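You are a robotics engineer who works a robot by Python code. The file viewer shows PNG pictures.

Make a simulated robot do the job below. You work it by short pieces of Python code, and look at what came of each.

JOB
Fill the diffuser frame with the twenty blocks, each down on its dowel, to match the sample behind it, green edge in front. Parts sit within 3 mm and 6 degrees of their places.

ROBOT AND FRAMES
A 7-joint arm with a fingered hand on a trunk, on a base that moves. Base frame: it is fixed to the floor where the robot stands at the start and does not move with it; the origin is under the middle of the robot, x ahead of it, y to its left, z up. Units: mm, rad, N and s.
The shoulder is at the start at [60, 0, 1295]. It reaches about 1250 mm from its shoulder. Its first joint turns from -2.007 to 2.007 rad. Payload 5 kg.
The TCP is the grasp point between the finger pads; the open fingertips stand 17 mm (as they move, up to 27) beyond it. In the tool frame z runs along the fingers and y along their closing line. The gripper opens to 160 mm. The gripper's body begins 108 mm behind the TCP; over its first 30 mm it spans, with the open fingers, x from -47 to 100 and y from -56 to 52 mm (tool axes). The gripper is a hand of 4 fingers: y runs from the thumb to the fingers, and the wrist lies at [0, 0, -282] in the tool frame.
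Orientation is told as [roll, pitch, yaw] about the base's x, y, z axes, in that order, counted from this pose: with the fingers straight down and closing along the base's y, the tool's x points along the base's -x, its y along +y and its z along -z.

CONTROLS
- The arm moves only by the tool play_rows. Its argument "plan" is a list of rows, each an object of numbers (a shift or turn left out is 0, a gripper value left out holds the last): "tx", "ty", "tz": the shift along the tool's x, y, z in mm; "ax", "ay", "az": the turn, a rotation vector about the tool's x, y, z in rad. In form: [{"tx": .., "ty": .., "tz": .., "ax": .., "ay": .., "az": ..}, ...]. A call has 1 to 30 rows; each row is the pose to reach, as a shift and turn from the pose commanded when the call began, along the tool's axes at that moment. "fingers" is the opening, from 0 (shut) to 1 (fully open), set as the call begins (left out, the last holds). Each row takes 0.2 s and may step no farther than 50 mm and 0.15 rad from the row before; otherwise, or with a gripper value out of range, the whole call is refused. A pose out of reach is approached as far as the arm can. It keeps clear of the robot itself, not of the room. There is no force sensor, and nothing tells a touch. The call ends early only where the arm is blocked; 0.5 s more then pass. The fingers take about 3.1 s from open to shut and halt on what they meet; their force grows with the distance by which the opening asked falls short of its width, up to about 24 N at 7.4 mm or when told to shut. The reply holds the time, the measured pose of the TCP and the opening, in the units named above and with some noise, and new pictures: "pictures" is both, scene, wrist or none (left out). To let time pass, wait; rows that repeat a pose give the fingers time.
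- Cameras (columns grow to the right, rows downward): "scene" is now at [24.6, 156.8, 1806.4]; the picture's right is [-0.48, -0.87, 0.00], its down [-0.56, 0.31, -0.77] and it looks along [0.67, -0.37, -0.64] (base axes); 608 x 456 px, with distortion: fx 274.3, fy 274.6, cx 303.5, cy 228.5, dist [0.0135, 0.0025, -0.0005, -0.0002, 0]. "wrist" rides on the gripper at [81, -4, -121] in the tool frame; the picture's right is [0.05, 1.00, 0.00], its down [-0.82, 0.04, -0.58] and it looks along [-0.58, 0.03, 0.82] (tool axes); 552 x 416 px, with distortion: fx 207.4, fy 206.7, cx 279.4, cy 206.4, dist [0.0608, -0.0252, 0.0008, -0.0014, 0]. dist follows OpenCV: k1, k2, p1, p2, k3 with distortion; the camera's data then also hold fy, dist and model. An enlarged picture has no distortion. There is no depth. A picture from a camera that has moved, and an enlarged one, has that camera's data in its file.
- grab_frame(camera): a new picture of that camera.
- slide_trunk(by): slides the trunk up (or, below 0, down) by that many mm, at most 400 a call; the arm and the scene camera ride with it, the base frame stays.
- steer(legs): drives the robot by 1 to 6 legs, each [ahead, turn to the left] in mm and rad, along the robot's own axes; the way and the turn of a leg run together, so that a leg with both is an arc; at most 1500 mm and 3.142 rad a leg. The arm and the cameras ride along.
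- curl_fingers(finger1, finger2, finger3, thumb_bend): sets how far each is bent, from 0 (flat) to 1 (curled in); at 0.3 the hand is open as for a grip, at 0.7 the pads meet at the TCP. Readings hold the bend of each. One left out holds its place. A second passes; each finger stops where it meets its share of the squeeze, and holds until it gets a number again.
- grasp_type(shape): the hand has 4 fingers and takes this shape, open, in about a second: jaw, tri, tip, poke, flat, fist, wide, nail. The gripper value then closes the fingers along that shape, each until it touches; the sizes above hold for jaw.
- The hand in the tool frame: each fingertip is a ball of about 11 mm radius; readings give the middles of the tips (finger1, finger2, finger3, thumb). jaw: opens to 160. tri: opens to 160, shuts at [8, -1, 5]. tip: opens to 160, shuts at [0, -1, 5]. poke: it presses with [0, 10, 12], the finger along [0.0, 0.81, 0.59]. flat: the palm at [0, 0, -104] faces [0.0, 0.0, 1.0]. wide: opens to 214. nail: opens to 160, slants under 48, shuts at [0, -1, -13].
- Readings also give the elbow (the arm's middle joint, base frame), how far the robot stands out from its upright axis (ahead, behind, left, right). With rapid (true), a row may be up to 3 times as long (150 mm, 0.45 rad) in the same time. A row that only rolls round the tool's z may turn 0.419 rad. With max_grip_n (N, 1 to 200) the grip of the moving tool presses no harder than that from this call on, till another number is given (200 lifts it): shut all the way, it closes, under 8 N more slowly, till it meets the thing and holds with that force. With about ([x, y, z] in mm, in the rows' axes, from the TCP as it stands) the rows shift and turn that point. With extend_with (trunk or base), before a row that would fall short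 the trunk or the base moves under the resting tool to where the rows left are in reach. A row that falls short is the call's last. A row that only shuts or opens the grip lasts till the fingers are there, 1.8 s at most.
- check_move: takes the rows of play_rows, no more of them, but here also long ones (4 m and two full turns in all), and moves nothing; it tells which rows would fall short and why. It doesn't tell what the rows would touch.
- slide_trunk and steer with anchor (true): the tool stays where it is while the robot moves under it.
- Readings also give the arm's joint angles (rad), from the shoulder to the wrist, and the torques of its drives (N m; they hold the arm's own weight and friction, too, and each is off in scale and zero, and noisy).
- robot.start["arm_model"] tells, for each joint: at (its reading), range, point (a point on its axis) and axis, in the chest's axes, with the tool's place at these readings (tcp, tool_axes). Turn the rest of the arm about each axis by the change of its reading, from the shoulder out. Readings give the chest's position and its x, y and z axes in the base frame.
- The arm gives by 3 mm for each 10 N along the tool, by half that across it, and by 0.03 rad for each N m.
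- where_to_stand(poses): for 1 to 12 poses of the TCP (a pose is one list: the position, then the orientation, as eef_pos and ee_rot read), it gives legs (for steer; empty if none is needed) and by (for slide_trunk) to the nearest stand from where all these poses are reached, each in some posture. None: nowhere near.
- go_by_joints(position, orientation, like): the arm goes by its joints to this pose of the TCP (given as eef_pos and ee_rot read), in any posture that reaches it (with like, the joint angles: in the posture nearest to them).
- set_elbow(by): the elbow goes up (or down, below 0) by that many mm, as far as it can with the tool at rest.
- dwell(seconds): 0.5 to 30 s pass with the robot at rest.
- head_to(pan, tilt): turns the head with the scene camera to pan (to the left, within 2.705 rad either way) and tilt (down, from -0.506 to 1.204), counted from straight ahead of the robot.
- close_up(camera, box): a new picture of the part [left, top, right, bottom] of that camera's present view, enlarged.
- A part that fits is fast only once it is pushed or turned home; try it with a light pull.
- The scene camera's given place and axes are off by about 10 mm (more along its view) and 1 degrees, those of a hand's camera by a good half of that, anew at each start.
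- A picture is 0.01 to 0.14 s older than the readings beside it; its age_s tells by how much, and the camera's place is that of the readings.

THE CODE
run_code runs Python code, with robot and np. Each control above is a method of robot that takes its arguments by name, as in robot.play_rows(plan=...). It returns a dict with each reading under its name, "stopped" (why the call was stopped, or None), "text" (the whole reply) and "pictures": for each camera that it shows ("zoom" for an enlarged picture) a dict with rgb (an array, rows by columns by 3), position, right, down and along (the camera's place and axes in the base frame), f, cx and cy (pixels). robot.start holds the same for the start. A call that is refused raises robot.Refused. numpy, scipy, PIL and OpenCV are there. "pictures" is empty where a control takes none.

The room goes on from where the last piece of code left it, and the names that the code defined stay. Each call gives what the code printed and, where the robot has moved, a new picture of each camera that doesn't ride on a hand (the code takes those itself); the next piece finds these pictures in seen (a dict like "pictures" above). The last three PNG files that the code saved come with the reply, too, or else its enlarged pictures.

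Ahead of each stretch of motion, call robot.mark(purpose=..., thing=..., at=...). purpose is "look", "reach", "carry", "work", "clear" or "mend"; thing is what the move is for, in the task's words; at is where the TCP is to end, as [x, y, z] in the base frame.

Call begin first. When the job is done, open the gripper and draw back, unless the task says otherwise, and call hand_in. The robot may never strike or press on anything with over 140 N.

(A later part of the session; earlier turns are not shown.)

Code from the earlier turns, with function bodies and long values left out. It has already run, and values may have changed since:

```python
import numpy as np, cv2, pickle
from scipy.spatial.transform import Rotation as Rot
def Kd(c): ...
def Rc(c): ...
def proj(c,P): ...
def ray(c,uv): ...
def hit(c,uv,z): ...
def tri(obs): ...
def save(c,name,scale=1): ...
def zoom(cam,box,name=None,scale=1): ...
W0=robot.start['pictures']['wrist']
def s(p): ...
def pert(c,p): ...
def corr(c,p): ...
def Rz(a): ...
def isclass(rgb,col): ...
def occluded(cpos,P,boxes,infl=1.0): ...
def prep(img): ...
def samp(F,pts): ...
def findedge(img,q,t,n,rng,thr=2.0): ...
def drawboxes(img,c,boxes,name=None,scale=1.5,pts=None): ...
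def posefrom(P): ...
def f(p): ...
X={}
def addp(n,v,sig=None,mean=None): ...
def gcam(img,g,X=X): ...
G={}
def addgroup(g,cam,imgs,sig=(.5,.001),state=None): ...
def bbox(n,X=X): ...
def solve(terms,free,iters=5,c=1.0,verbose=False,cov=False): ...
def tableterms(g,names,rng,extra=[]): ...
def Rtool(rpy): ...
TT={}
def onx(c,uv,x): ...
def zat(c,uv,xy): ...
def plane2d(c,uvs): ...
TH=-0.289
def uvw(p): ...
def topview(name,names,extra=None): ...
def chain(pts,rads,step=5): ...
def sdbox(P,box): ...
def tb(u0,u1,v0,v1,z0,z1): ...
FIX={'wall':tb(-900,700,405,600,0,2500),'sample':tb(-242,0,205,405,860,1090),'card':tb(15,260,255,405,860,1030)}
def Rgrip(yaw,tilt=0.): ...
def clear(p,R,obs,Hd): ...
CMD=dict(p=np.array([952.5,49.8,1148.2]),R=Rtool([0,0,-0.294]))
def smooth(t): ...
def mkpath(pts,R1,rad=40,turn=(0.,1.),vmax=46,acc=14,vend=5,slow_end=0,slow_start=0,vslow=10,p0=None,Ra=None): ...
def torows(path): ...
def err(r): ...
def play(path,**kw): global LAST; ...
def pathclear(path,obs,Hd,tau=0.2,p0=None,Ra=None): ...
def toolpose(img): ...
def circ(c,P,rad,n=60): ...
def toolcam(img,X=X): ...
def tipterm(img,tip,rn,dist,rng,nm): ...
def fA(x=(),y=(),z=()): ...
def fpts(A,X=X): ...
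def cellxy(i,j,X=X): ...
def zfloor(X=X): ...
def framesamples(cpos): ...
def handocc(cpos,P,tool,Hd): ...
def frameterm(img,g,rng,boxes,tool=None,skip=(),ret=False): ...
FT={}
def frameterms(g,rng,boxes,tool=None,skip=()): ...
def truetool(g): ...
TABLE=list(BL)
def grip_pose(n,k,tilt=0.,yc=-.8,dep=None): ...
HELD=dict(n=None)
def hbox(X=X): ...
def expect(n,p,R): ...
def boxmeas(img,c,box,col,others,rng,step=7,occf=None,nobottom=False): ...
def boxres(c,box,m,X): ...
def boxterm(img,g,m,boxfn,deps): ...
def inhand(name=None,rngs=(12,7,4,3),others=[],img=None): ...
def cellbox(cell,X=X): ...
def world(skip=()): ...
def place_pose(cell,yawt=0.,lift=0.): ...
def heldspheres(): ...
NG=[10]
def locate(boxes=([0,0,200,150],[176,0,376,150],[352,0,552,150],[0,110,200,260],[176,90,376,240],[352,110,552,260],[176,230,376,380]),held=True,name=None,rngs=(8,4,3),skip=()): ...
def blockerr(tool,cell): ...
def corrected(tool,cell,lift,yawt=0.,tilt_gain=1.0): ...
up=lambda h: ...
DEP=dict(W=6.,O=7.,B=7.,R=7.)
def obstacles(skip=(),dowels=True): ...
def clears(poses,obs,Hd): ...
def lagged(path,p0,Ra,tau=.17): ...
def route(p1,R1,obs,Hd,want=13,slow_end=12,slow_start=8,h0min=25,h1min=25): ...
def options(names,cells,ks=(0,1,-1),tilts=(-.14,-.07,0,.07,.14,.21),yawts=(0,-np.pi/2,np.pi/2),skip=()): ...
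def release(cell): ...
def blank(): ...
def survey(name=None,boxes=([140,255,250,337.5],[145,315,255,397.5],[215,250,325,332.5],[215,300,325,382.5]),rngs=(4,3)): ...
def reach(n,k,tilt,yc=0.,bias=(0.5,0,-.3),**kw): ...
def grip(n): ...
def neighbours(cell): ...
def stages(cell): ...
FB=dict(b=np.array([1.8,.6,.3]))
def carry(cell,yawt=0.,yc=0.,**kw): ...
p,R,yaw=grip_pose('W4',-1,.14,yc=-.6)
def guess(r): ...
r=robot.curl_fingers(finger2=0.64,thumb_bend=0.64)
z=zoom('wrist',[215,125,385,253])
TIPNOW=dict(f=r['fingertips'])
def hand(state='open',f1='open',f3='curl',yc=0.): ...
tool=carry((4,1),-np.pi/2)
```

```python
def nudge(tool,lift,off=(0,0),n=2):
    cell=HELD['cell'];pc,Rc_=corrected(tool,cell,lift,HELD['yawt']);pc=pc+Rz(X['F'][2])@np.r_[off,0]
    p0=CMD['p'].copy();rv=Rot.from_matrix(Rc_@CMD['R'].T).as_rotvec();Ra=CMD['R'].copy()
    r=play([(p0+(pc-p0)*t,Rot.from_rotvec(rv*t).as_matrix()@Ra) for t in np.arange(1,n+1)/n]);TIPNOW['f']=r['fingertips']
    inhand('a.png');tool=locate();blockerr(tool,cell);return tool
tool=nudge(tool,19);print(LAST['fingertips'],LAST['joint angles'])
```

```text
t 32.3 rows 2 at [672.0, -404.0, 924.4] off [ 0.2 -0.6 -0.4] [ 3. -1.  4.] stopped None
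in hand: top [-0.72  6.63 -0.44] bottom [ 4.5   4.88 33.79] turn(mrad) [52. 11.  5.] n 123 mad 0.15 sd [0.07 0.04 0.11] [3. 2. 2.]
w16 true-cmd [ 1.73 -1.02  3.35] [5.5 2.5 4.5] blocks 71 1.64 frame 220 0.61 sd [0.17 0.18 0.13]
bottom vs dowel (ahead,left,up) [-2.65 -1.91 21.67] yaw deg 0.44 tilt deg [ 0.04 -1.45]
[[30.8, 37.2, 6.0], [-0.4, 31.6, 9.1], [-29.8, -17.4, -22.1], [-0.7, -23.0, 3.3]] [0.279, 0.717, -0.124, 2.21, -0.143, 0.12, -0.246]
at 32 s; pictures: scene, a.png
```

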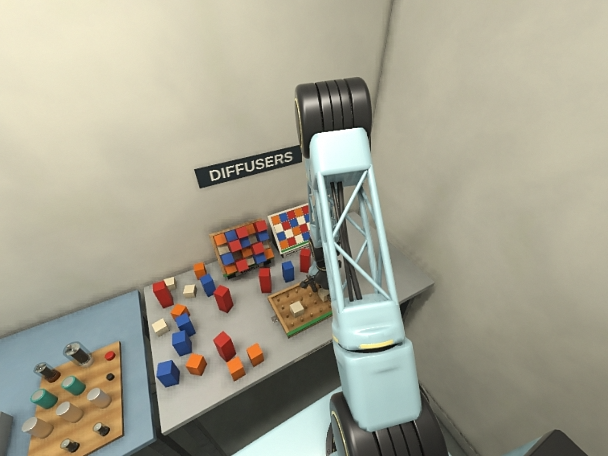

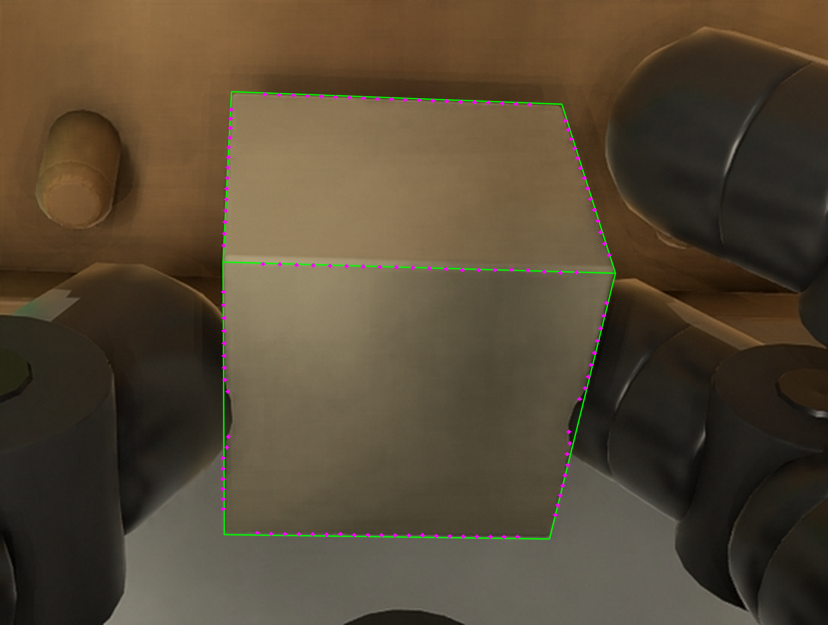

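```python
for g in('w15','w16'): print([ (im['position'].round(1).tolist(),im['age_s']) for im in G[g]['imgs']])
for t in FT['w16']+TT['w16']: r_=t[1](X);print(t[0][-4:],len(r_),np.median(abs(r_)).round(2))
del TT['w16'],FT['w16']
tool=locate(name='b.png',rngs=(16,10,6,4,3));blockerr(tool,HELD['cell']);g='w%d'%NG[0];print(X['d'+g],[ (im['position'].round(1).tolist(),im['age_s']) for im in G[g]['imgs']])
```

```text
[([698.6, -309.2, 1041.5], 0.027), ([698.6, -309.2, 1041.5], 0.027), ([698.6, -309.2, 1041.5], 0.027), ([698.6, -309.2, 1041.5], 0.027), ([698.6, -309.2, 1041.5], 0.027), ([698.6, -309.2, 1041.5], 0.027), ([698.6, -309.2, 1041.5], 0.027)]
[([687.8, -310.0, 1035.3], 0.041), ([687.8, -310.0, 1035.3], 0.041), ([687.8, -310.0, 1035.3], 0.041), ([687.8, -310.0, 1035.3], 0.041), ([687.8, -310.0, 1035.3], 0.041), ([687.8, -310.0, 1035.3], 0.041), ([687.8, -310.0, 1035.3], 0.041)]
['dw16', 'F', 'fp', 'zt'] 6 0.25
['dw16', 'F', 'fp', 'zt'] 68 0.72
['dw16', 'F', 'fp', 'zt'] 70 0.5
['dw16', 'F', 'fp', 'zt'] 53 0.73
['dw16', 'F', 'fp', 'zt'] 23 0.44
['B5', 'S', 'zt', 'HB'] 40 0.51
['R5', 'S', 'zt', 'HR'] 31 1.68
w17 true-cmd [ 3.67 -1.29  0.22] [ 3.  -1.4  2.3] blocks 73 0.06 frame 306 0.2 sd [0.11 0.13 0.08]
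bottom vs dowel (ahead,left,up) [-0.56 -1.67 18.56] yaw deg 0.32 tilt deg [-0.21 -1.37]
[ 3.011 -1.42  -0.136  0.001 -0.     0.001] [([687.8, -310.0, 1035.3], 0.041), ([687.8, -310.0, 1035.3], 0.041), ([687.8, -310.0, 1035.3], 0.041), ([687.8, -310.0, 1035.3], 0.041), ([687.8, -310.0, 1035.3], 0.041), ([687.8, -310.0, 1035.3], 0.041), ([687.8, -310.0, 1035.3], 0.041)]
at 32 s; pictures: b.png
```

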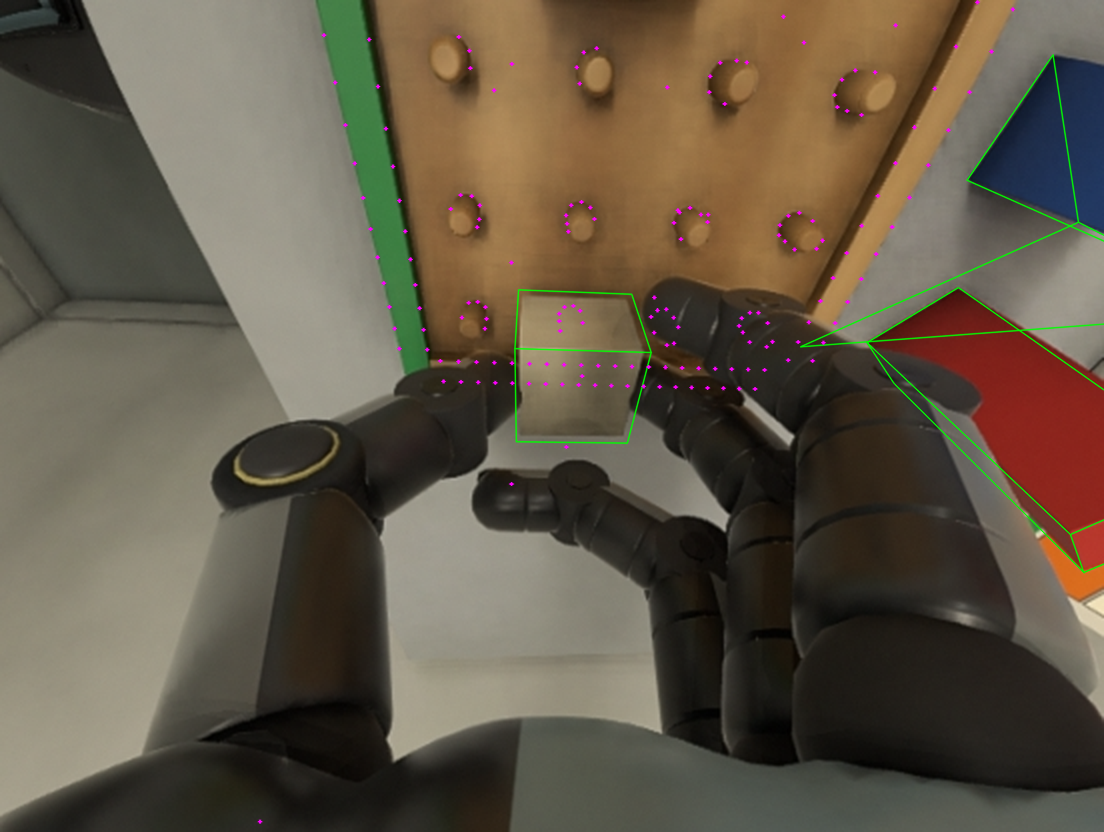

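```python
_findedge=findedge
def wideedge(img,e,t,n,w):
    F=prep(img);ss=np.arange(-w-1,w+1.01,.5);ts=np.arange(-3,3.1,1)
    pr=samp(F,e[:,None,None,:]+ss[None,:,None,None]*n[:,None,None,:]+ts[None,None,:,None]*t[:,None,None,:]).mean(2)
    g=np.linalg.norm(pr[:,2:]-pr[:,:-2],axis=2);sm=ss[1:-1];thr=.25*g.max(1,keepdims=True);ww=(g>thr)*np.sqrt(g)+1e-9
    return (ww*sm).sum(1)/ww.sum(1)
def inhand(name=None,rngs=(12,7,4,3),others=[],img=None):
    c0,R,dim=hbox();cw=toolcam(W0);q=proj(cw,[c0+R@(np.array([a,b,d])*dim) for a in(-.5,.5) for b in(-.5,.5) for d in(-.5,.5)])
    m=(q.max(0)+q.min(0))/2;hh=max(np.ptp(q[:,1])/2+14,(np.ptp(q[:,0])/2+14)*.75)
    if img is None: img=zoom('wrist',[m[0]-hh/.753,m[1]-hh,m[0]+hh/.753,m[1]+hh])
    c=toolcam(img);HELD['ok']=False
    for rng in rngs:
        mm=boxmeas(img,c,hbox(),HELD['n'][0],others,rng,step=8)
        if mm is None or len(mm)<20: print('too few edge points');break
        k=mm[:,8]>0
        if k.any() and rng<5:
            n=mm[k,5:7];mm[k,3:5]+=n*wideedge(img,mm[k,3:5],np.c_[-n[:,1],n[:,0]],n,img['f']/135*1.1)[:,None]
        fn=lambda X,mm=mm:boxres(c,hbox(X),mm,X)
        sd=solve([(['hb'],fn,np.where(k,.12,1.))],['hb'],iters=4,c=rng/4,cov=True)
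    else:
        r_=fn(X);c0,R,dim=hbox();HELD['ok']=np.median(np.abs(r_))<.6 and len(mm)>70
        print('in hand: top',(c0+R[:,2]*dim[2]/2).round(2),'bottom',(c0-R[:,2]*dim[2]/2).round(2),'turn(mrad)',(X['hb'][3:]*1e3).round(0),'n',len(mm),'mad',np.median(np.abs(r_)).round(2),'sd',sd['hb'][:3].round(2),(sd['hb'][3:]*1e3).round(0))
    if name: drawboxes(img,c,[hbox()],name,pts=None if mm is None else mm[:,3:5])
    return img
_locate=locate
def locate(**kw):
    kw.setdefault('rngs',(16,10,6,4,3));tool=_locate(**kw);g='w%d'%NG[0]
    rr=np.concatenate([t[1](X) for t in TT[g]+FT[g]]);HELD['loc']=np.median(abs(rr))<.4 and len(rr)>120
    if not HELD['loc']: print('POOR FIT')
    TRUE.append((CMD['p'].copy(),CMD['R'].copy(),tool,LAST['joint angles'],LAST['eef_pos'],LAST['ee_rot']));return tool
TRUE=[]
inhand();blockerr(tool,HELD['cell'])
def seat(tool,push=1.0,upto=None,step=9.):
    """from where the block hangs down past the neighbours' edges to the floor"""
    cell=HELD['cell'];e,_=blockerr(tool,cell);pc,Rc_=corrected(tool,cell,0,HELD['yawt']);RF=Rz(X['F'][2])
    st=[x for x in stages(cell) if x[0]<e[2]+1];keys=[]
    for k,(L,off,m) in enumerate(st):
        if k==0: keys.append((min(L+3,e[2]-.5),off))
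        else: keys.append((L+7,off))
        keys.append((L-4,off))
    keys+=[(3,np.zeros(2)),(-push,np.zeros(2))]
    if upto is not None: keys=[k for k in keys if k[0]>upto]+[(upto,[k for k in keys if k[0]<=upto][0][1])]
    path=[];h0,o0=e[2],e[:2]
    for h,o in keys:
        n=max(1,int(np.ceil((h0-h)/step-.01)))
        for t in np.arange(1,n+1)/n: path.append((pc+RF@np.r_[o0+(o-o0)*t,h0+(h-h0)*t],Rc_))
        h0,o0=h,o
    robot.mark(purpose='carry',thing=dict(W='white',O='orange',B='blue',R='red')[HELD['n'][0]]+' block down on its dowel',at=pc.tolist())
    r=play(path);TIPNOW['f']=r['fingertips'];print(r['bend'],r['fingertips'])
    inhand('a.png');tool=locate(name='b.png');HELD['e']=blockerr(tool,cell);return tool
tool=seat(tool)
```

```text
in hand: top [-0.51  6.62 -0.5 ] bottom [ 4.42  4.87 33.78] turn(mrad) [52.  3.  6.] n 122 mad 0.18 sd [0.1  0.04 0.11] [3. 4. 2.]
bottom vs dowel (ahead,left,up) [-0.58 -1.75 18.59] yaw deg 0.27 tilt deg [-0.21 -0.89]
bottom vs dowel (ahead,left,up) [-0.58 -1.75 18.59] yaw deg 0.27 tilt deg [-0.21 -0.89]
t 33.5 rows 4 at [673.3, -403.4, 905.7] off [ 0.2 -2.1  0.5] [-4. -2. -2.] stopped None
[0.57, 0.59, 0.86, 0.64] [[30.8, 37.2, 6.0], [-0.4, 31.6, 9.1], [-29.8, -17.4, -22.1], [-0.7, -23.0, 3.3]]
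in hand: top [-0.61  6.98 -1.06] bottom [ 4.54  5.16 33.18] turn(mrad) [54.  9.  5.] n 107 mad 0.16 sd [0.1  0.05 0.12] [3. 3. 3.]
w18 true-cmd [ 3.24 -1.02  0.44] [-3.5 -3.3 -1.6] blocks 58 0.12 frame 312 0.25 sd [0.09 0.12 0.07]
bottom vs dowel (ahead,left,up) [-0.11  0.12 -0.16] yaw deg -0.19 tilt deg [-0.09 -0.04]
at 34 s; pictures: scene, a.png, b.png
```

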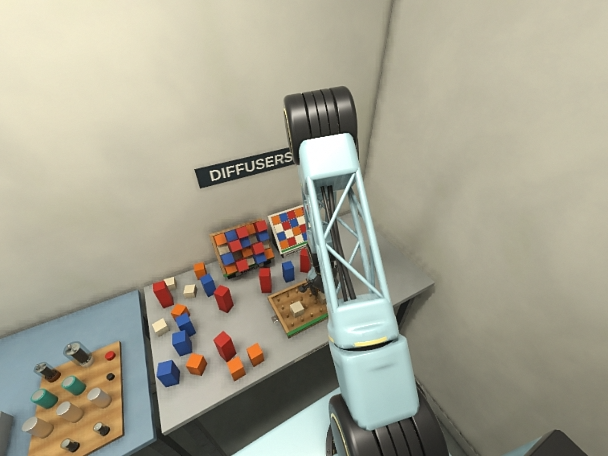

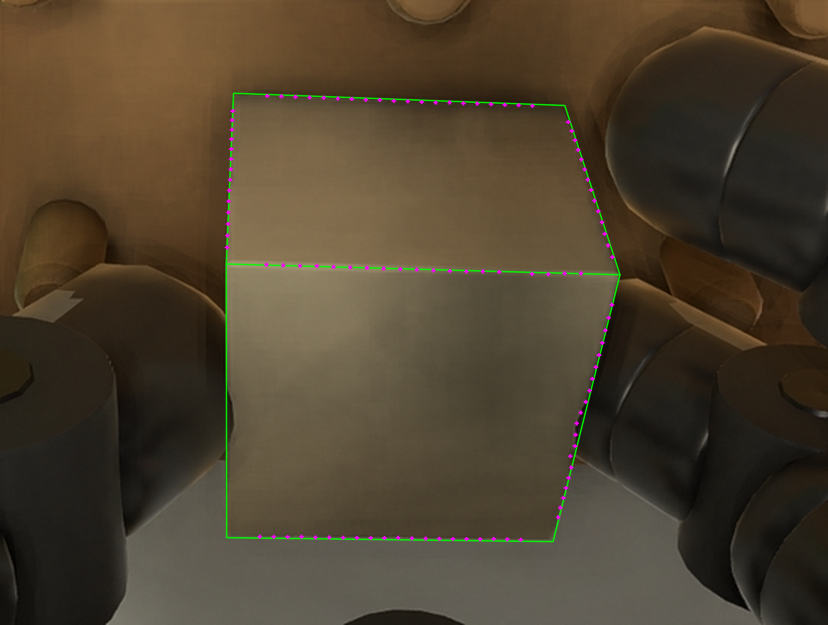

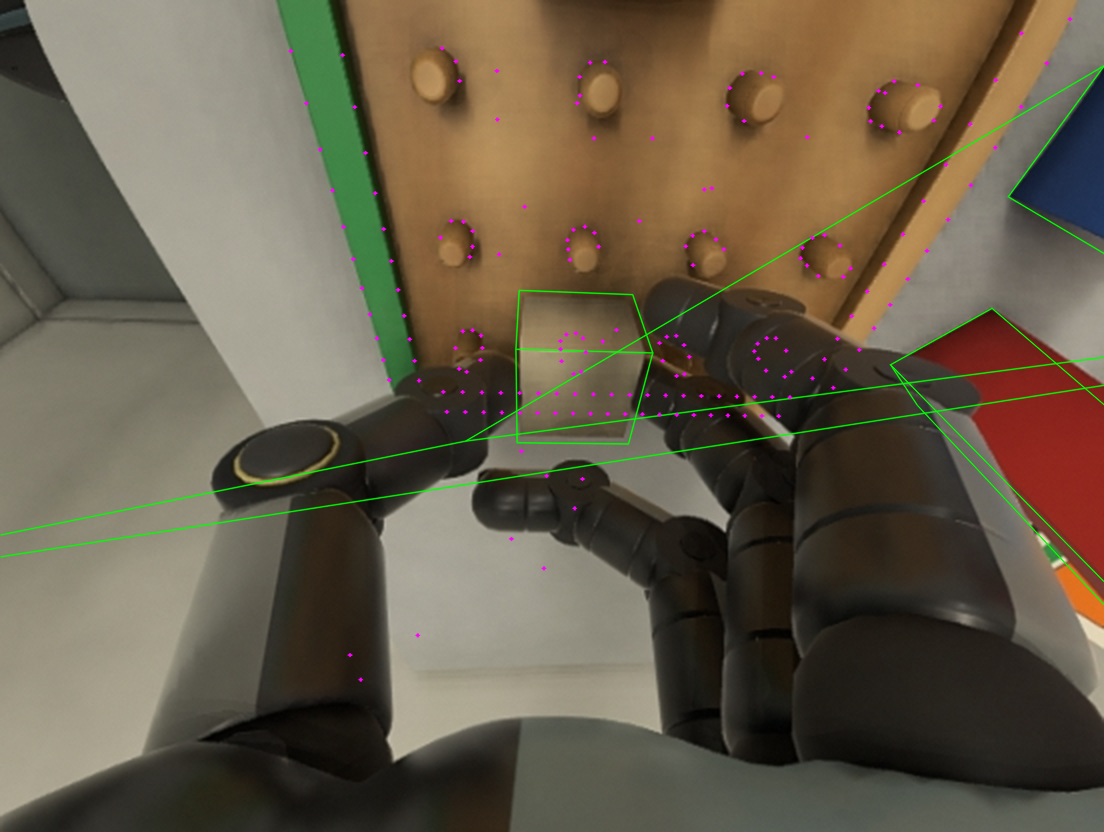

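```python
def proj(c,P):
    P=np.atleast_2d(np.array(P,float)); K,d=Kd(c)
    Q=(P-c['position'])@Rc(c).T
    x=Q[:,0]/Q[:,2]; y=Q[:,1]/Q[:,2]; r2=np.minimum(x*x+y*y,2.8)
    k=1+d[0]*r2+d[1]*r2**2+d[4]*r2**3
    xd=x*k+2*d[2]*x*y+d[3]*(r2+2*x*x); yd=y*k+d[2]*(r2+2*y*y)+2*d[3]*x*y
    return np.c_[K[0,0]*xd+K[0,2],K[1,1]*yd+K[1,2]]
release((4,1))
survey()
reach('W3',-1,.14)
save(robot.grab_frame(camera='wrist')['pictures']['wrist'],'b.png',1.5)
```

```text
released 34.8 [0.57, 0.56, 0.86, 0.51] [[30.8, 37.2, 6.0], [0.6, 37.2, 10.0], [-29.8, -17.4, -22.1], [0.4, -49.4, 3.6]]
s12 [-0.1  0.3  0.1] {'R1': '86/0.1', 'W1': '32/0.1', 'W2': '48/0.1', 'O1': '36/0.1', 'B1': '56/0.1', 'R2': '191/0.1', 'O2': '51/0.1', 'B2': '63/0.2', 'W3': '78/0.1', 'B3': '95/0.1', 'B4': '81/0.1', 'O3': '80/0.1', 'R3': '180/0.1', 'O4': '92/0.1', 'R4': '75/0.1', 'B5': '64/0.1', 'O5': '70/0.1', 'R5': '41/0.2'}
route 105 105 0.55 rows 22 {'P41': -2.5, 'd40': 1.2, 'd32': 4.5, 'd42': 5.1}
t 39.8 rows 22 at [1024.8, 108.4, 895.4] off [ 2.4  1.3 -1.1] [-2.  2. -1.] stopped None
[0.57, 0.56, 0.86, 0.56] [[30.8, 37.2, 6.0], [-0.4, 38.2, 5.9], [-29.8, -17.4, -22.1], [-0.1, -40.5, 3.9]] [-0.625, 1.051, -0.117, 1.419, -0.045, 0.726, 0.391]
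want top [-0.6 -0.6  0.8]
in hand: top [-2.2  -1.87  1.56] bottom [ 2.52 -1.78 35.9 ] turn(mrad) [-3. -4. -2.] n 125 mad 0.25 sd [0.1  0.03 0.11] [3. 4. 2.]
at 40 s; pictures: scene, a.png, b.png
```

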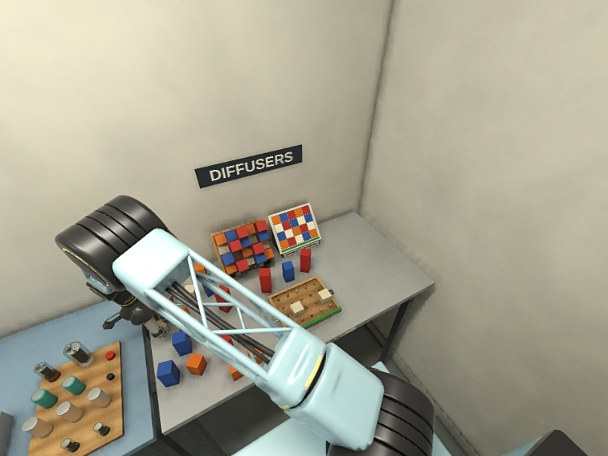

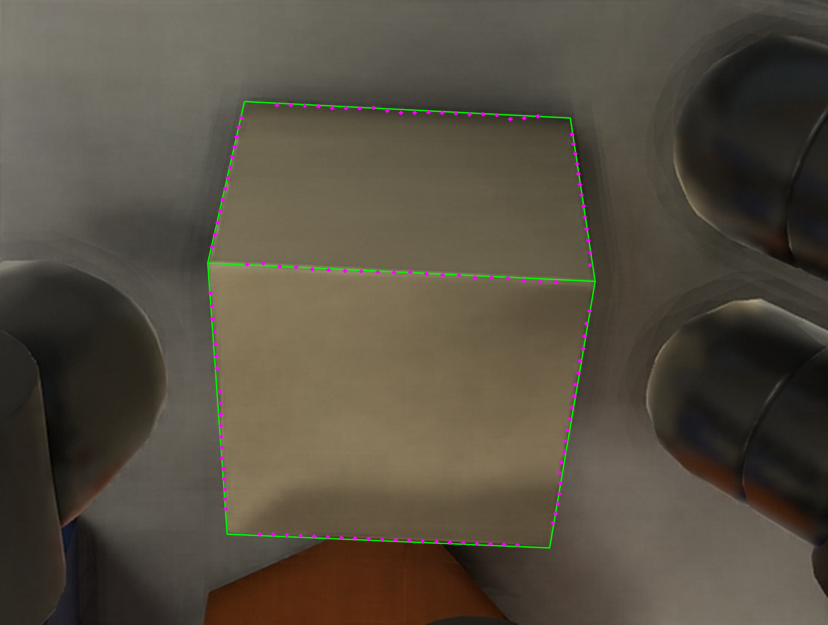

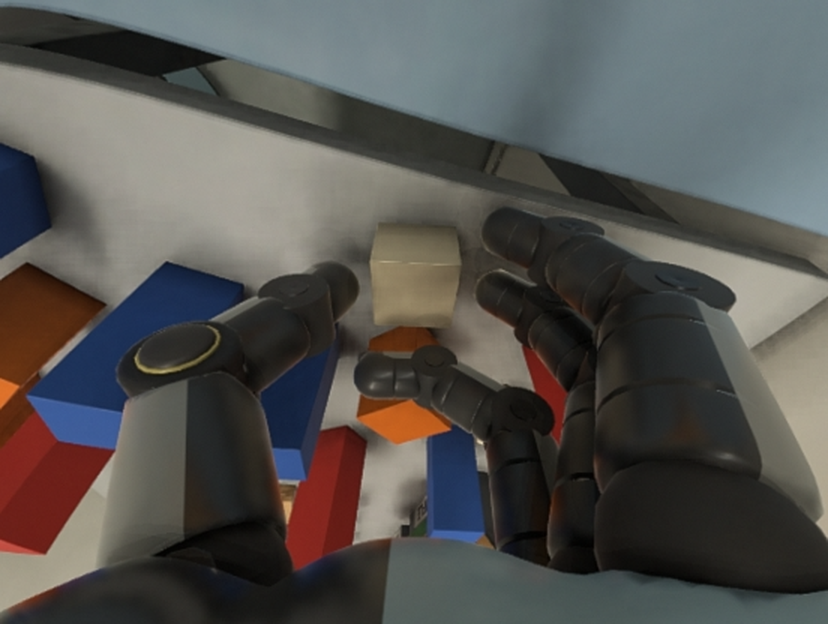

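```python
DEP['W']=5.4
def grip(n,f2=.632,th=.62):
    r=robot.curl_fingers(finger2=f2,thumb_bend=th);print('gripped',r['t'],r['bend'],r['fingertips']);TIPNOW['f']=r['fingertips']
    guess(r);inhand('a.png',rngs=(20,12,7,4,3));f=r['fingertips']
    assert HELD['ok'] and 52<f[1][1]-f[3][1]<61.5,'check the grip'
    if n in TABLE: TABLE.remove(n)
play([(CMD['p']+CMD['R']@np.array([-1.5,-1,0])+[0,0,-2],CMD['R'])])
grip('W3')
FB['b']=np.array([3.2,-.3,.3])
tool=carry((3,2),-np.pi/2)
```

```text
t 40.5 rows 1 at [1022.4, 106.3, 893.9] off [ 1.1  0.5 -0.8] [-2.  2. -1.] stopped None
gripped 41.7 [0.57, 0.61, 0.86, 0.62] [[30.8, 37.2, 6.0], [0.3, 28.9, 8.1], [-29.8, -17.4, -22.1], [-0.1, -29.2, 4.9]]
in hand: top [-0.34 -0.02  0.35] bottom [ 4.49  0.01 34.68] turn(mrad) [-1. -0. -1.] n 122 mad 0.25 sd [0.1  0.03 0.11] [3. 4. 2.]
stages [(35.0, [0.0, 1.6], 2.7), (16.0, [0.0, 0.0], 2.0)]
clear at seat {'open': (0.6, 'd23'), 'shut': (0.6, 'd23')}
route 125 75 0.55 rows 20 {'table': -0.4, 'O2': 7.6, 'P41': 7.8, 'R2': 15.6}
t 46.4 rows 21 at [732.9, -376.9, 947.9] off [ 1.6 -1.9 -1.4] [-3. -3.  2.] stopped None
[0.57, 0.6, 0.86, 0.62] [[30.8, 37.2, 6.0], [0.3, 28.9, 8.1], [-29.8, -17.4, -22.1], [-0.6, -28.2, 4.3]] [0.115, 0.71, -0.171, 2.103, -0.087, 0.298, -0.168]
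in hand: top [-0.37  1.48 -0.06] bottom [ 4.54  0.22 34.23] turn(mrad) [37.  2. -0.] n 123 mad 0.12 sd [0.09 0.03 0.11] [3. 3. 2.]
w19 true-cmd [ 5.05 -0.83 -0.54] [-1.3 -2.4  1.2] blocks 284 0.21 frame 376 0.2 sd [0.11 0.11 0.05]
bottom vs dowel (ahead,left,up) [ 2.23  1.74 41.6 ] yaw deg -0.27 tilt deg [ 1.99 -0.12]
at 46 s; pictures: scene, a.png, b.png
```

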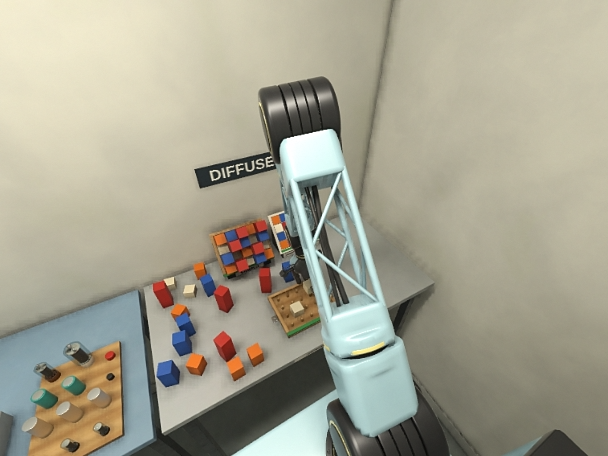

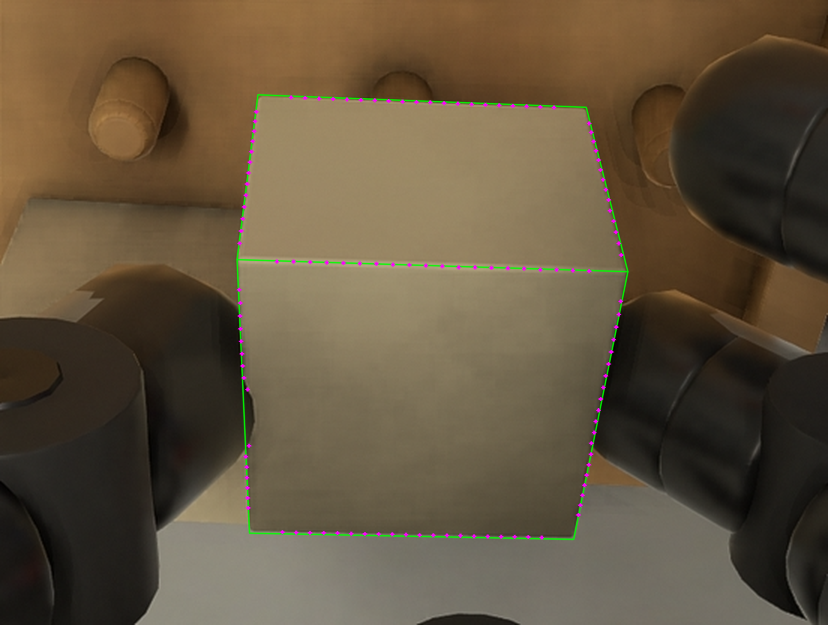

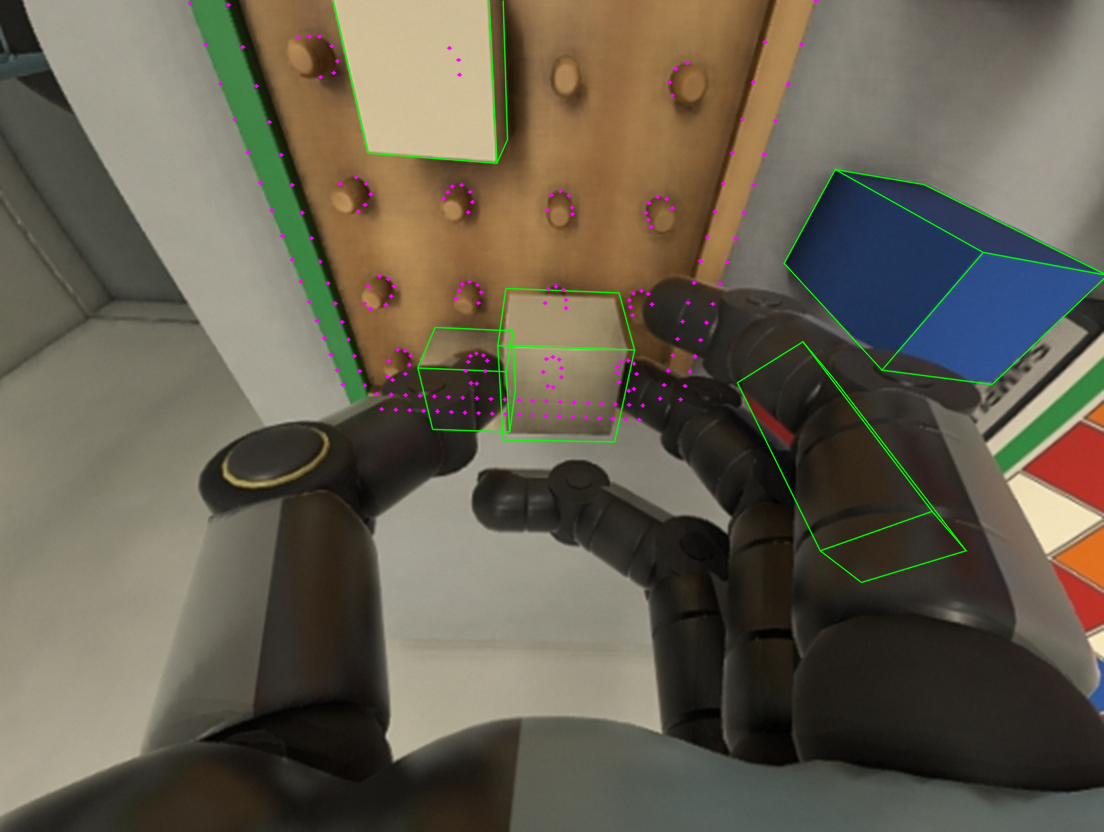

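```python
tool=seat(tool)
```

```text
bottom vs dowel (ahead,left,up) [ 2.23  1.74 41.6 ] yaw deg -0.27 tilt deg [ 1.99 -0.12]
t 48.1 rows 7 at [728.1, -375.3, 905.6] off [ 0.6  0.4 -1.1] [ 4. -0. -4.] stopped None
[0.57, 0.61, 0.86, 0.62] [[30.8, 37.2, 6.0], [0.5, 28.6, 7.5], [-29.8, -17.4, -22.1], [0.4, -27.1, 2.0]]
in hand: top [-0.35  2.98 -1.25] bottom [ 4.01  2.25 33.14] turn(mrad) [ 22. -14.   2.] n 121 mad 0.21 sd [0.09 0.03 0.11] [3. 3. 2.]
w20 true-cmd [ 3.67 -0.13  0.08] [ 3.6 -0.6 -3.6] blocks 241 0.21 frame 308 0.24 sd [0.08 0.08 0.04]
bottom vs dowel (ahead,left,up) [0.36 0.04 0.83] yaw deg -0.33 tilt deg [-0.69  0.69]
at 48 s; pictures: scene, a.png, b.png
```

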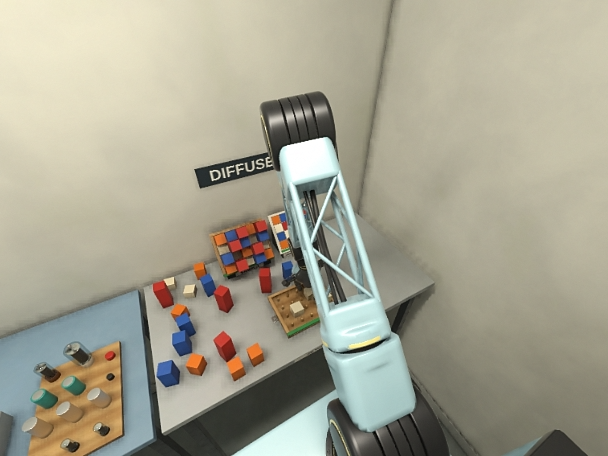

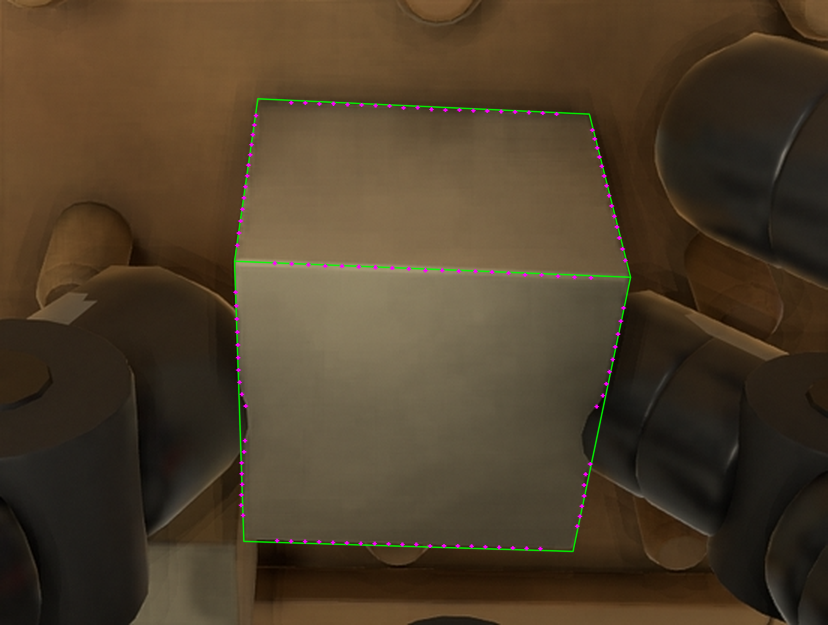

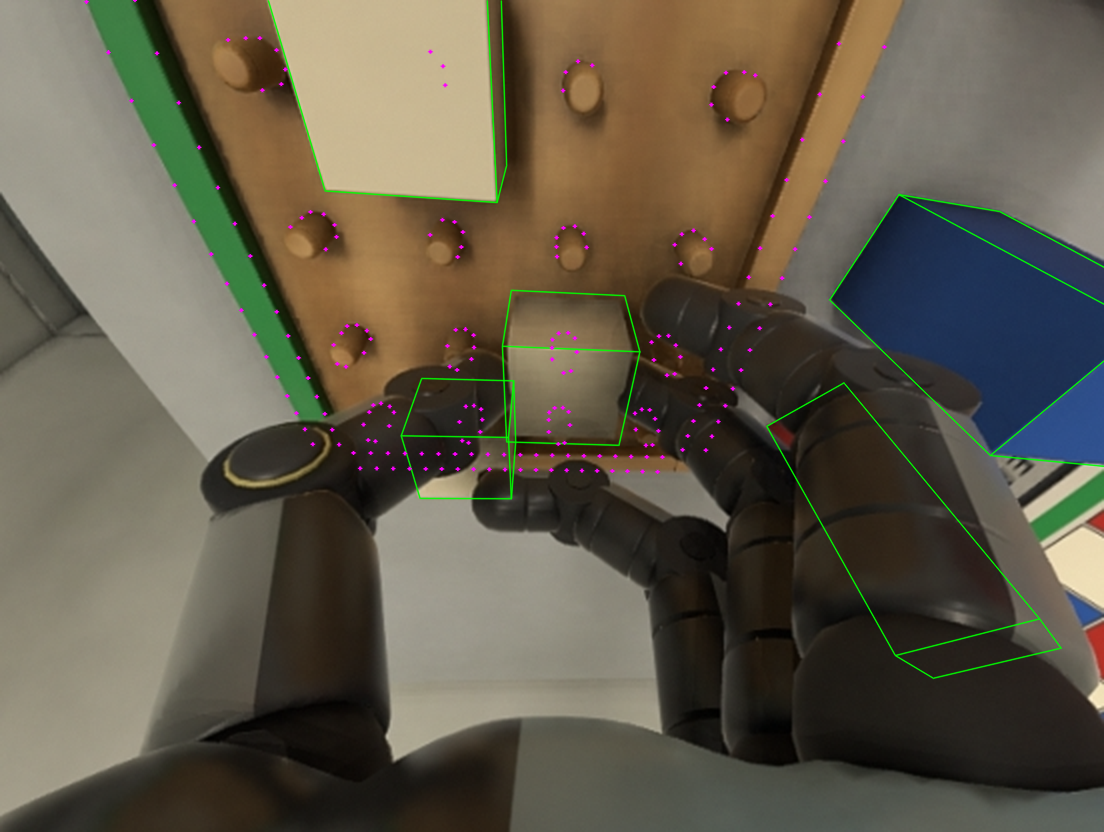

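```python
def letgo(check=True):
    cell=HELD['cell'];release(cell)
    if check:
        inhand('a.png');tool=locate(held=False);HELD['e']=blockerr(tool,cell);print({k:X[k].round(2).tolist() for k in X if k[0]=='P'})
letgo()
```

```text
released 49.4 [0.57, 0.56, 0.86, 0.55] [[30.8, 37.2, 6.0], [0.3, 38.4, 6.1], [-29.8, -17.4, -22.1], [0.1, -42.5, 4.4]]
in hand: top [-0.39  3.02 -0.11] bottom [ 4.33  1.91 34.22] turn(mrad) [32. -3. -5.] n 127 mad 0.21 sd [0.09 0.03 0.11] [3. 3. 2.]
w21 true-cmd [ 3.4  -0.14  0.29] [ 3.7 -0.8 -3.4] blocks 314 0.21 frame 308 0.21 sd [0.08 0.08 0.04]
bottom vs dowel (ahead,left,up) [-0.21  0.13 -0.08] yaw deg 0.03 tilt deg [-0.06  0.08]
{'P11': [0.42, 0.23, -0.01, 0.06], 'P41': [-0.01, 0.1, 0.0, -0.17], 'P32': [-0.2, 0.29, -0.0, -0.13]}
at 49 s; pictures: scene, a.png
```

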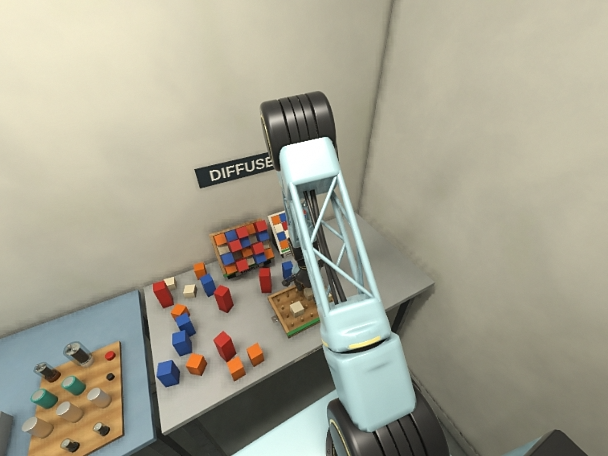

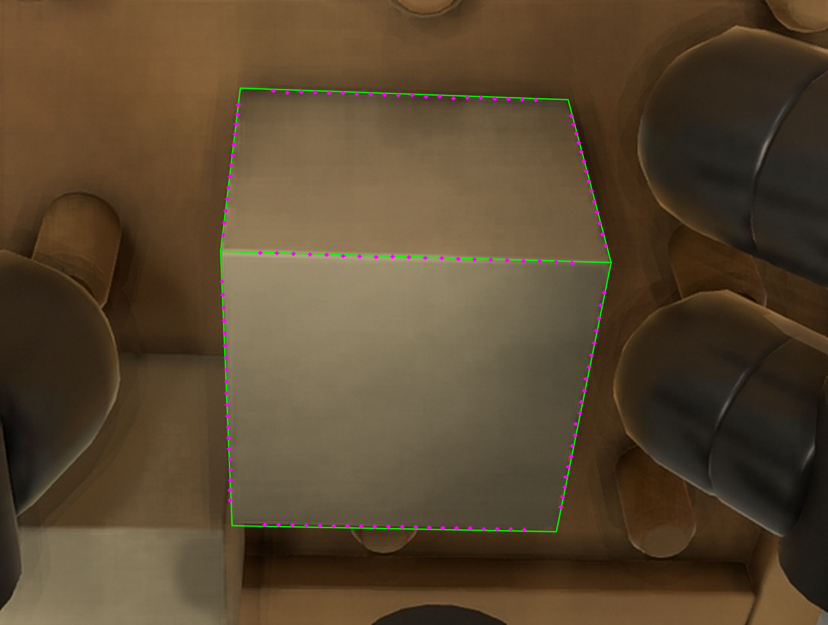

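```python
ROLL=.04
def grip_pose(n,k,tilt=0.,yc=-.8,dep=None,roll=None):
    yaw=TH+(X[n][2]-TH+np.pi/4)%(np.pi/2)-np.pi/4+k*np.pi/2; R=Rgrip(yaw,tilt)@Rot.from_rotvec([-(ROLL if roll is None else roll),0,0]).as_matrix()
    top=np.r_[X[n][:2],X['zt'][0]+X['H'+n[0]][0]-(DEP[n[0]] if dep is None else dep)]
    return top-R@np.array([0,yc,5.2]),R,yaw
def biasat(R,frame): return (np.array([2.1,-.4,.1]) if frame else np.array([.8,0,-.1]))+R@np.array([0,1.3,0])
BNOW=dict(b=TRUE[-1][2][0]-CMD['p'])
def route(p1,R1,obs,Hd,b1,want=13,slow_end=12,slow_start=8,h0min=25,h1min=25,via=None):
    """p1: true pose wanted; returns commanded poses"""
    b0=BNOW['b'];p0,Ra=CMD['p']+b0,CMD['R']
    v0=clears([(p0+[0,0,h],Ra) for h in range(0,120,4)],obs,Hd);v1=clears([(p1+[0,0,h],R1) for h in range(0,120,4)],obs,Hd)
    need={n:min(want,v0[n]-(.3 if v0[n]<2 else 1.2),v1[n]-(.3 if v1[n]<2 else 1.2)) for n in obs}
    cands=[]
    for h0 in range(h0min,260,10):
        for h1 in range(h1min,260,10):
            dz=abs(p0[2]+h0-p1[2]-h1)
            if dz>110: continue
            for fr_ in(.55,.3): cands.append((h0+h1+(0 if fr_>.5 else 30)+.3*dz,h0,h1,fr_))
    cands.sort();A=Hd[Hd[:,2]>-140];rv=Rot.from_matrix(R1@Ra.T).as_rotvec();ts=np.linspace(0,1,16);Rs=[Rot.from_rotvec(rv*t).as_matrix()@Ra for t in ts];bad={}
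    near={n:b for n,b in obs.items() if n[0]!='d'}
    for _,h0,h1,fr_ in cands:
        if (h0,h1) not in bad:
            q=clears([(p0+[0,0,h0]+(p1+[0,0,h1]-p0-[0,0,h0])*t,R) for t,R in zip(ts,Rs)],near,A[::2]);bad[h0,h1]=any(q[n]<need[n] for n in near)
        if bad[h0,h1]: continue
        path=mkpath([p0+[0,0,h0],p1+[0,0,h1],p1],R1,rad=[h0*fr_,h1*fr_],turn=(max(h0*(1-fr_),2),-h1*(1-fr_*.6)),slow_end=slow_end,slow_start=slow_start,vslow=12,p0=p0,Ra=Ra)
        q=clears(lagged(path,p0,Ra),obs,Hd)
        if all(q[n]>=need[n] for n in obs):
            w_=sorted(q,key=q.get)[:4];print('route',h0,h1,fr_,'rows',len(path),{n:round(q[n],1) for n in w_})
            sm=smooth((np.arange(1,len(path)+1)/len(path)-.2)/.6);BNOW['b']=np.array(b1,float)
            return [(p-(b0+(b1-b0)*t),R) for (p,R),t in zip(path,sm)]
    raise RuntimeError('no route')
NAME=dict(W='white',O='orange',B='blue',R='red')
FIX['valves']=tb(-1000,-600,-100,300,800,1000)
def reach(n,k,tilt,yc=0.,roll=None,dry=False,**kw):
    p,R,yaw=grip_pose(n,k,tilt,yc=yc-.6,roll=roll);ob=obstacles((n,)+kw.pop('skip',()));ob['self']=bbox(n);b0=BNOW['b'].copy()
    path=route(p,R,ob,hand(yc=yc),biasat(R,False),**kw)
    ck=robot.check_move(plan=torows(path[:30]))['text']
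    if dry or 'every row is in reach' not in ck: BNOW['b']=b0;print(ck);assert dry;return
    robot.mark(purpose='reach',thing=NAME[n[0]]+' block',at=p.tolist())
    r=play(path);print(r['bend'],r['fingertips'],r['joint angles'])
    expect(n,p,R);print('want top',HELD['top'].round(1));inhand('a.png',rngs=(24,16,10,6,4,3))
    HELD['d']=X['hb'][:3].copy()
    if HELD['ok'] and np.abs(HELD['d']).max()<5: BNOW['b']=BNOW['b']-R@HELD['d'];print('bias',BNOW['b'].round(1))
    else: HELD['ok']=False;print('BLOCK NOT AS EXPECTED');save(robot.grab_frame(camera='wrist')['pictures']['wrist'],'b.png',1.5)
def carry(cell,yawt=0.,yc=0.,**kw):
    st=stages(cell);L,off,m=st[0];print('stages',[(a,b.round(1).tolist(),round(c,1)) for a,b,c in st])
    ph,Rh=place_pose(cell,yawt,L+7);ph=ph+Rz(X['F'][2])@np.r_[off,0]
    pp,RR=place_pose(cell,yawt);ob=obstacles((cell,));q={s_:clears([(pp,RR)],ob,hand(s_,yc=yc)) for s_ in('open','shut')};print('clear at seat',{s_:(round(min(v.values()),1),min(v,key=v.get)) for s_,v in q.items()})
    assert min(min(v.values()) for v in q.values())>kw.pop('minclear',-2.),'fingers would meet something'
    ob=obstacles();ob['table']=tb(-600,600,-200,400,800,X['zt'][0])
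    kw.setdefault('h1min',15)
    path=route(ph,Rh,ob,np.r_[hand('shut',yc=yc),heldspheres()],biasat(Rh,True),slow_end=6,**kw);path+=[path[-1]]
    ck=robot.check_move(plan=torows(path[:30]))['text']
    if 'every row is in reach' not in ck: print(ck);raise RuntimeError('reach')
    robot.mark(purpose='carry',thing=NAME[HELD['n'][0]]+' block to its dowel',at=pp.tolist())
    r=play(path);print(r['bend'],r['fingertips'],r['joint angles']);HELD.update(cell=cell,yawt=yawt);TIPNOW['f']=r['fingertips']
    inhand('a.png',rngs=(24,16,10,6,4,3));tool=locate(name='b.png');blockerr(tool,cell);return tool
_loc2=locate
def locate(**kw):
    tool=_loc2(**kw)
    if HELD['loc']: BNOW['b']=tool[0]-CMD['p']
    return tool
def options(names,cells,ks=(0,1,-1),tilts=(-.14,-.07,0,.07,.14,.21),yawts=(0,-np.pi/2,np.pi/2),skip=(),yc=0.,lim=3,dlim=0):
    for n in names:
        for k in ks:
            for tl in tilts:
                p,R,yaw=grip_pose(n,k,tl,yc=yc-.6);ob=obstacles((n,)+tuple(skip));q=clears([(p+[0,0,h],R) for h in(0,10,25,45,70)],ob,hand(yc=yc));w_=min(q,key=q.get)
                if q[w_]<lim: continue
                expect(n,p,R);out=[]
                for cell in cells:
                    for yt in yawts:
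                        pp,RR=place_pose(cell,yt);ob=obstacles((n,cell)+tuple(skip));d=min(min(clears([(pp,RR)],ob,hand(st,yc=yc)).values()) for st in(('open','shut') if yc==0 else ('open',)))
                        if d>dlim: out.append('%d%d@%d:%.0f'%(*cell,np.degrees(yt),d))
                print(n,'k',k,'yaw %4.0f tilt %.2f'%(np.degrees(yaw-TH),tl),'%.1f'%q[w_],w_,'|',' '.join(out))
TIPNOW['f']=[[30.8,37.2,6.0],[0.3,28.9,8.1],[-29.8,-17.4,-22.1],[-0.1,-29.2,4.9]]
options(['W2','W1'],[(0,2),(2,0)],tilts=(.07,.1,.14,.18,.21),dlim=-2)
survey()
```

```text
W2 k -1 yaw -112 tilt 0.07 7.1 O1 | 02@0:1 02@-90:1 20@0:1 20@90:1
W2 k -1 yaw -112 tilt 0.10 7.9 O1 | 02@0:1 02@-90:1 20@0:1 20@90:1
W2 k -1 yaw -112 tilt 0.14 8.9 O1 | 02@0:1 02@-90:1 20@0:1 20@90:1
W2 k -1 yaw -112 tilt 0.18 9.8 O1 | 02@0:1 02@-90:1 20@0:1 20@90:1
W2 k -1 yaw -112 tilt 0.21 10.5 O1 | 02@0:1 02@-90:1 20@0:1 20@90:1
W1 k 0 yaw   -8 tilt 0.10 6.0 wall | 02@0:1 02@-90:1 20@0:1 20@90:1
W1 k 0 yaw   -8 tilt 0.14 6.1 R1 | 02@0:1 02@-90:1 20@0:1 20@90:1
s13 [-0.   0.3 -0.2] {'R1': '86/0.1', 'W1': '33/0.1', 'W2': '46/0.1', 'O1': '36/0.1', 'B1': '56/0.1', 'R2': '191/0.1', 'O2': '51/0.1', 'B2': '63/0.2', 'B3': '92/0.1', 'B4': '81/0.1', 'O3': '80/0.1', 'R3': '180/0.1', 'O4': '91/0.1', 'R4': '75/0.1', 'B5': '39/0.1', 'O5': '71/0.1', 'R5': '0'}
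at 49 s; pictures: 253_zoom.png, 254_zoom.png, 255_zoom.png
```

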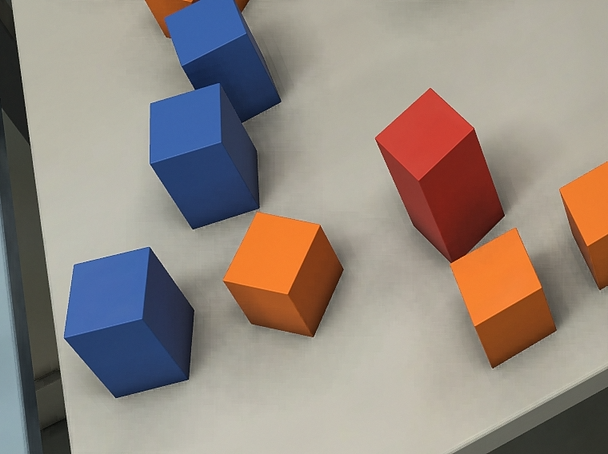

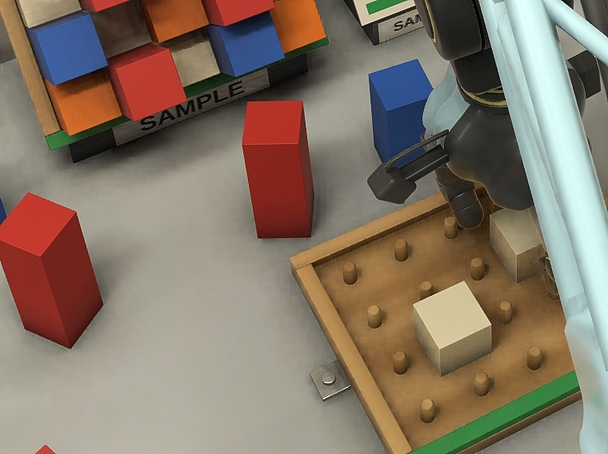

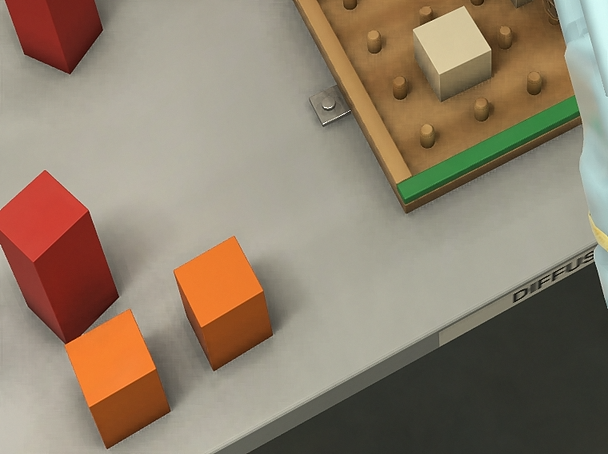

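```python
reach('W2',-1,.14)
save(robot.grab_frame(camera='wrist')['pictures']['wrist'],'b.png',1.5)
```

```text
route 195 245 0.55 rows 22 {'d23': 2.1, 'd31': 2.1, 'd33': 3.8, 'P32': 4.9}
t 54.3 rows 22 at [1092.7, -45.3, 894.8] off [ 0.6 -0.7 -0.5] [ 2. -1.  3.] stopped None
[0.57, 0.56, 0.86, 0.56] [[30.8, 37.2, 6.0], [0.3, 38.4, 6.1], [-29.8, -17.4, -22.1], [-0.3, -41.8, 3.7]] [-0.45, 1.148, -0.194, 1.204, 0.061, 0.857, 0.688]
want top [-0.8 -0.4 -0.1]
in hand: top [-1.33 -0.52  0.32] bottom [ 2.87 -1.59 34.72] turn(mrad) [ -8. -19.   7.] n 100 mad 0.35 sd [0.15 0.04 0.13] [4. 6. 3.]
bias [ 2.3 -0.4  0.3]
at 54 s; pictures: scene, a.png, b.png
```

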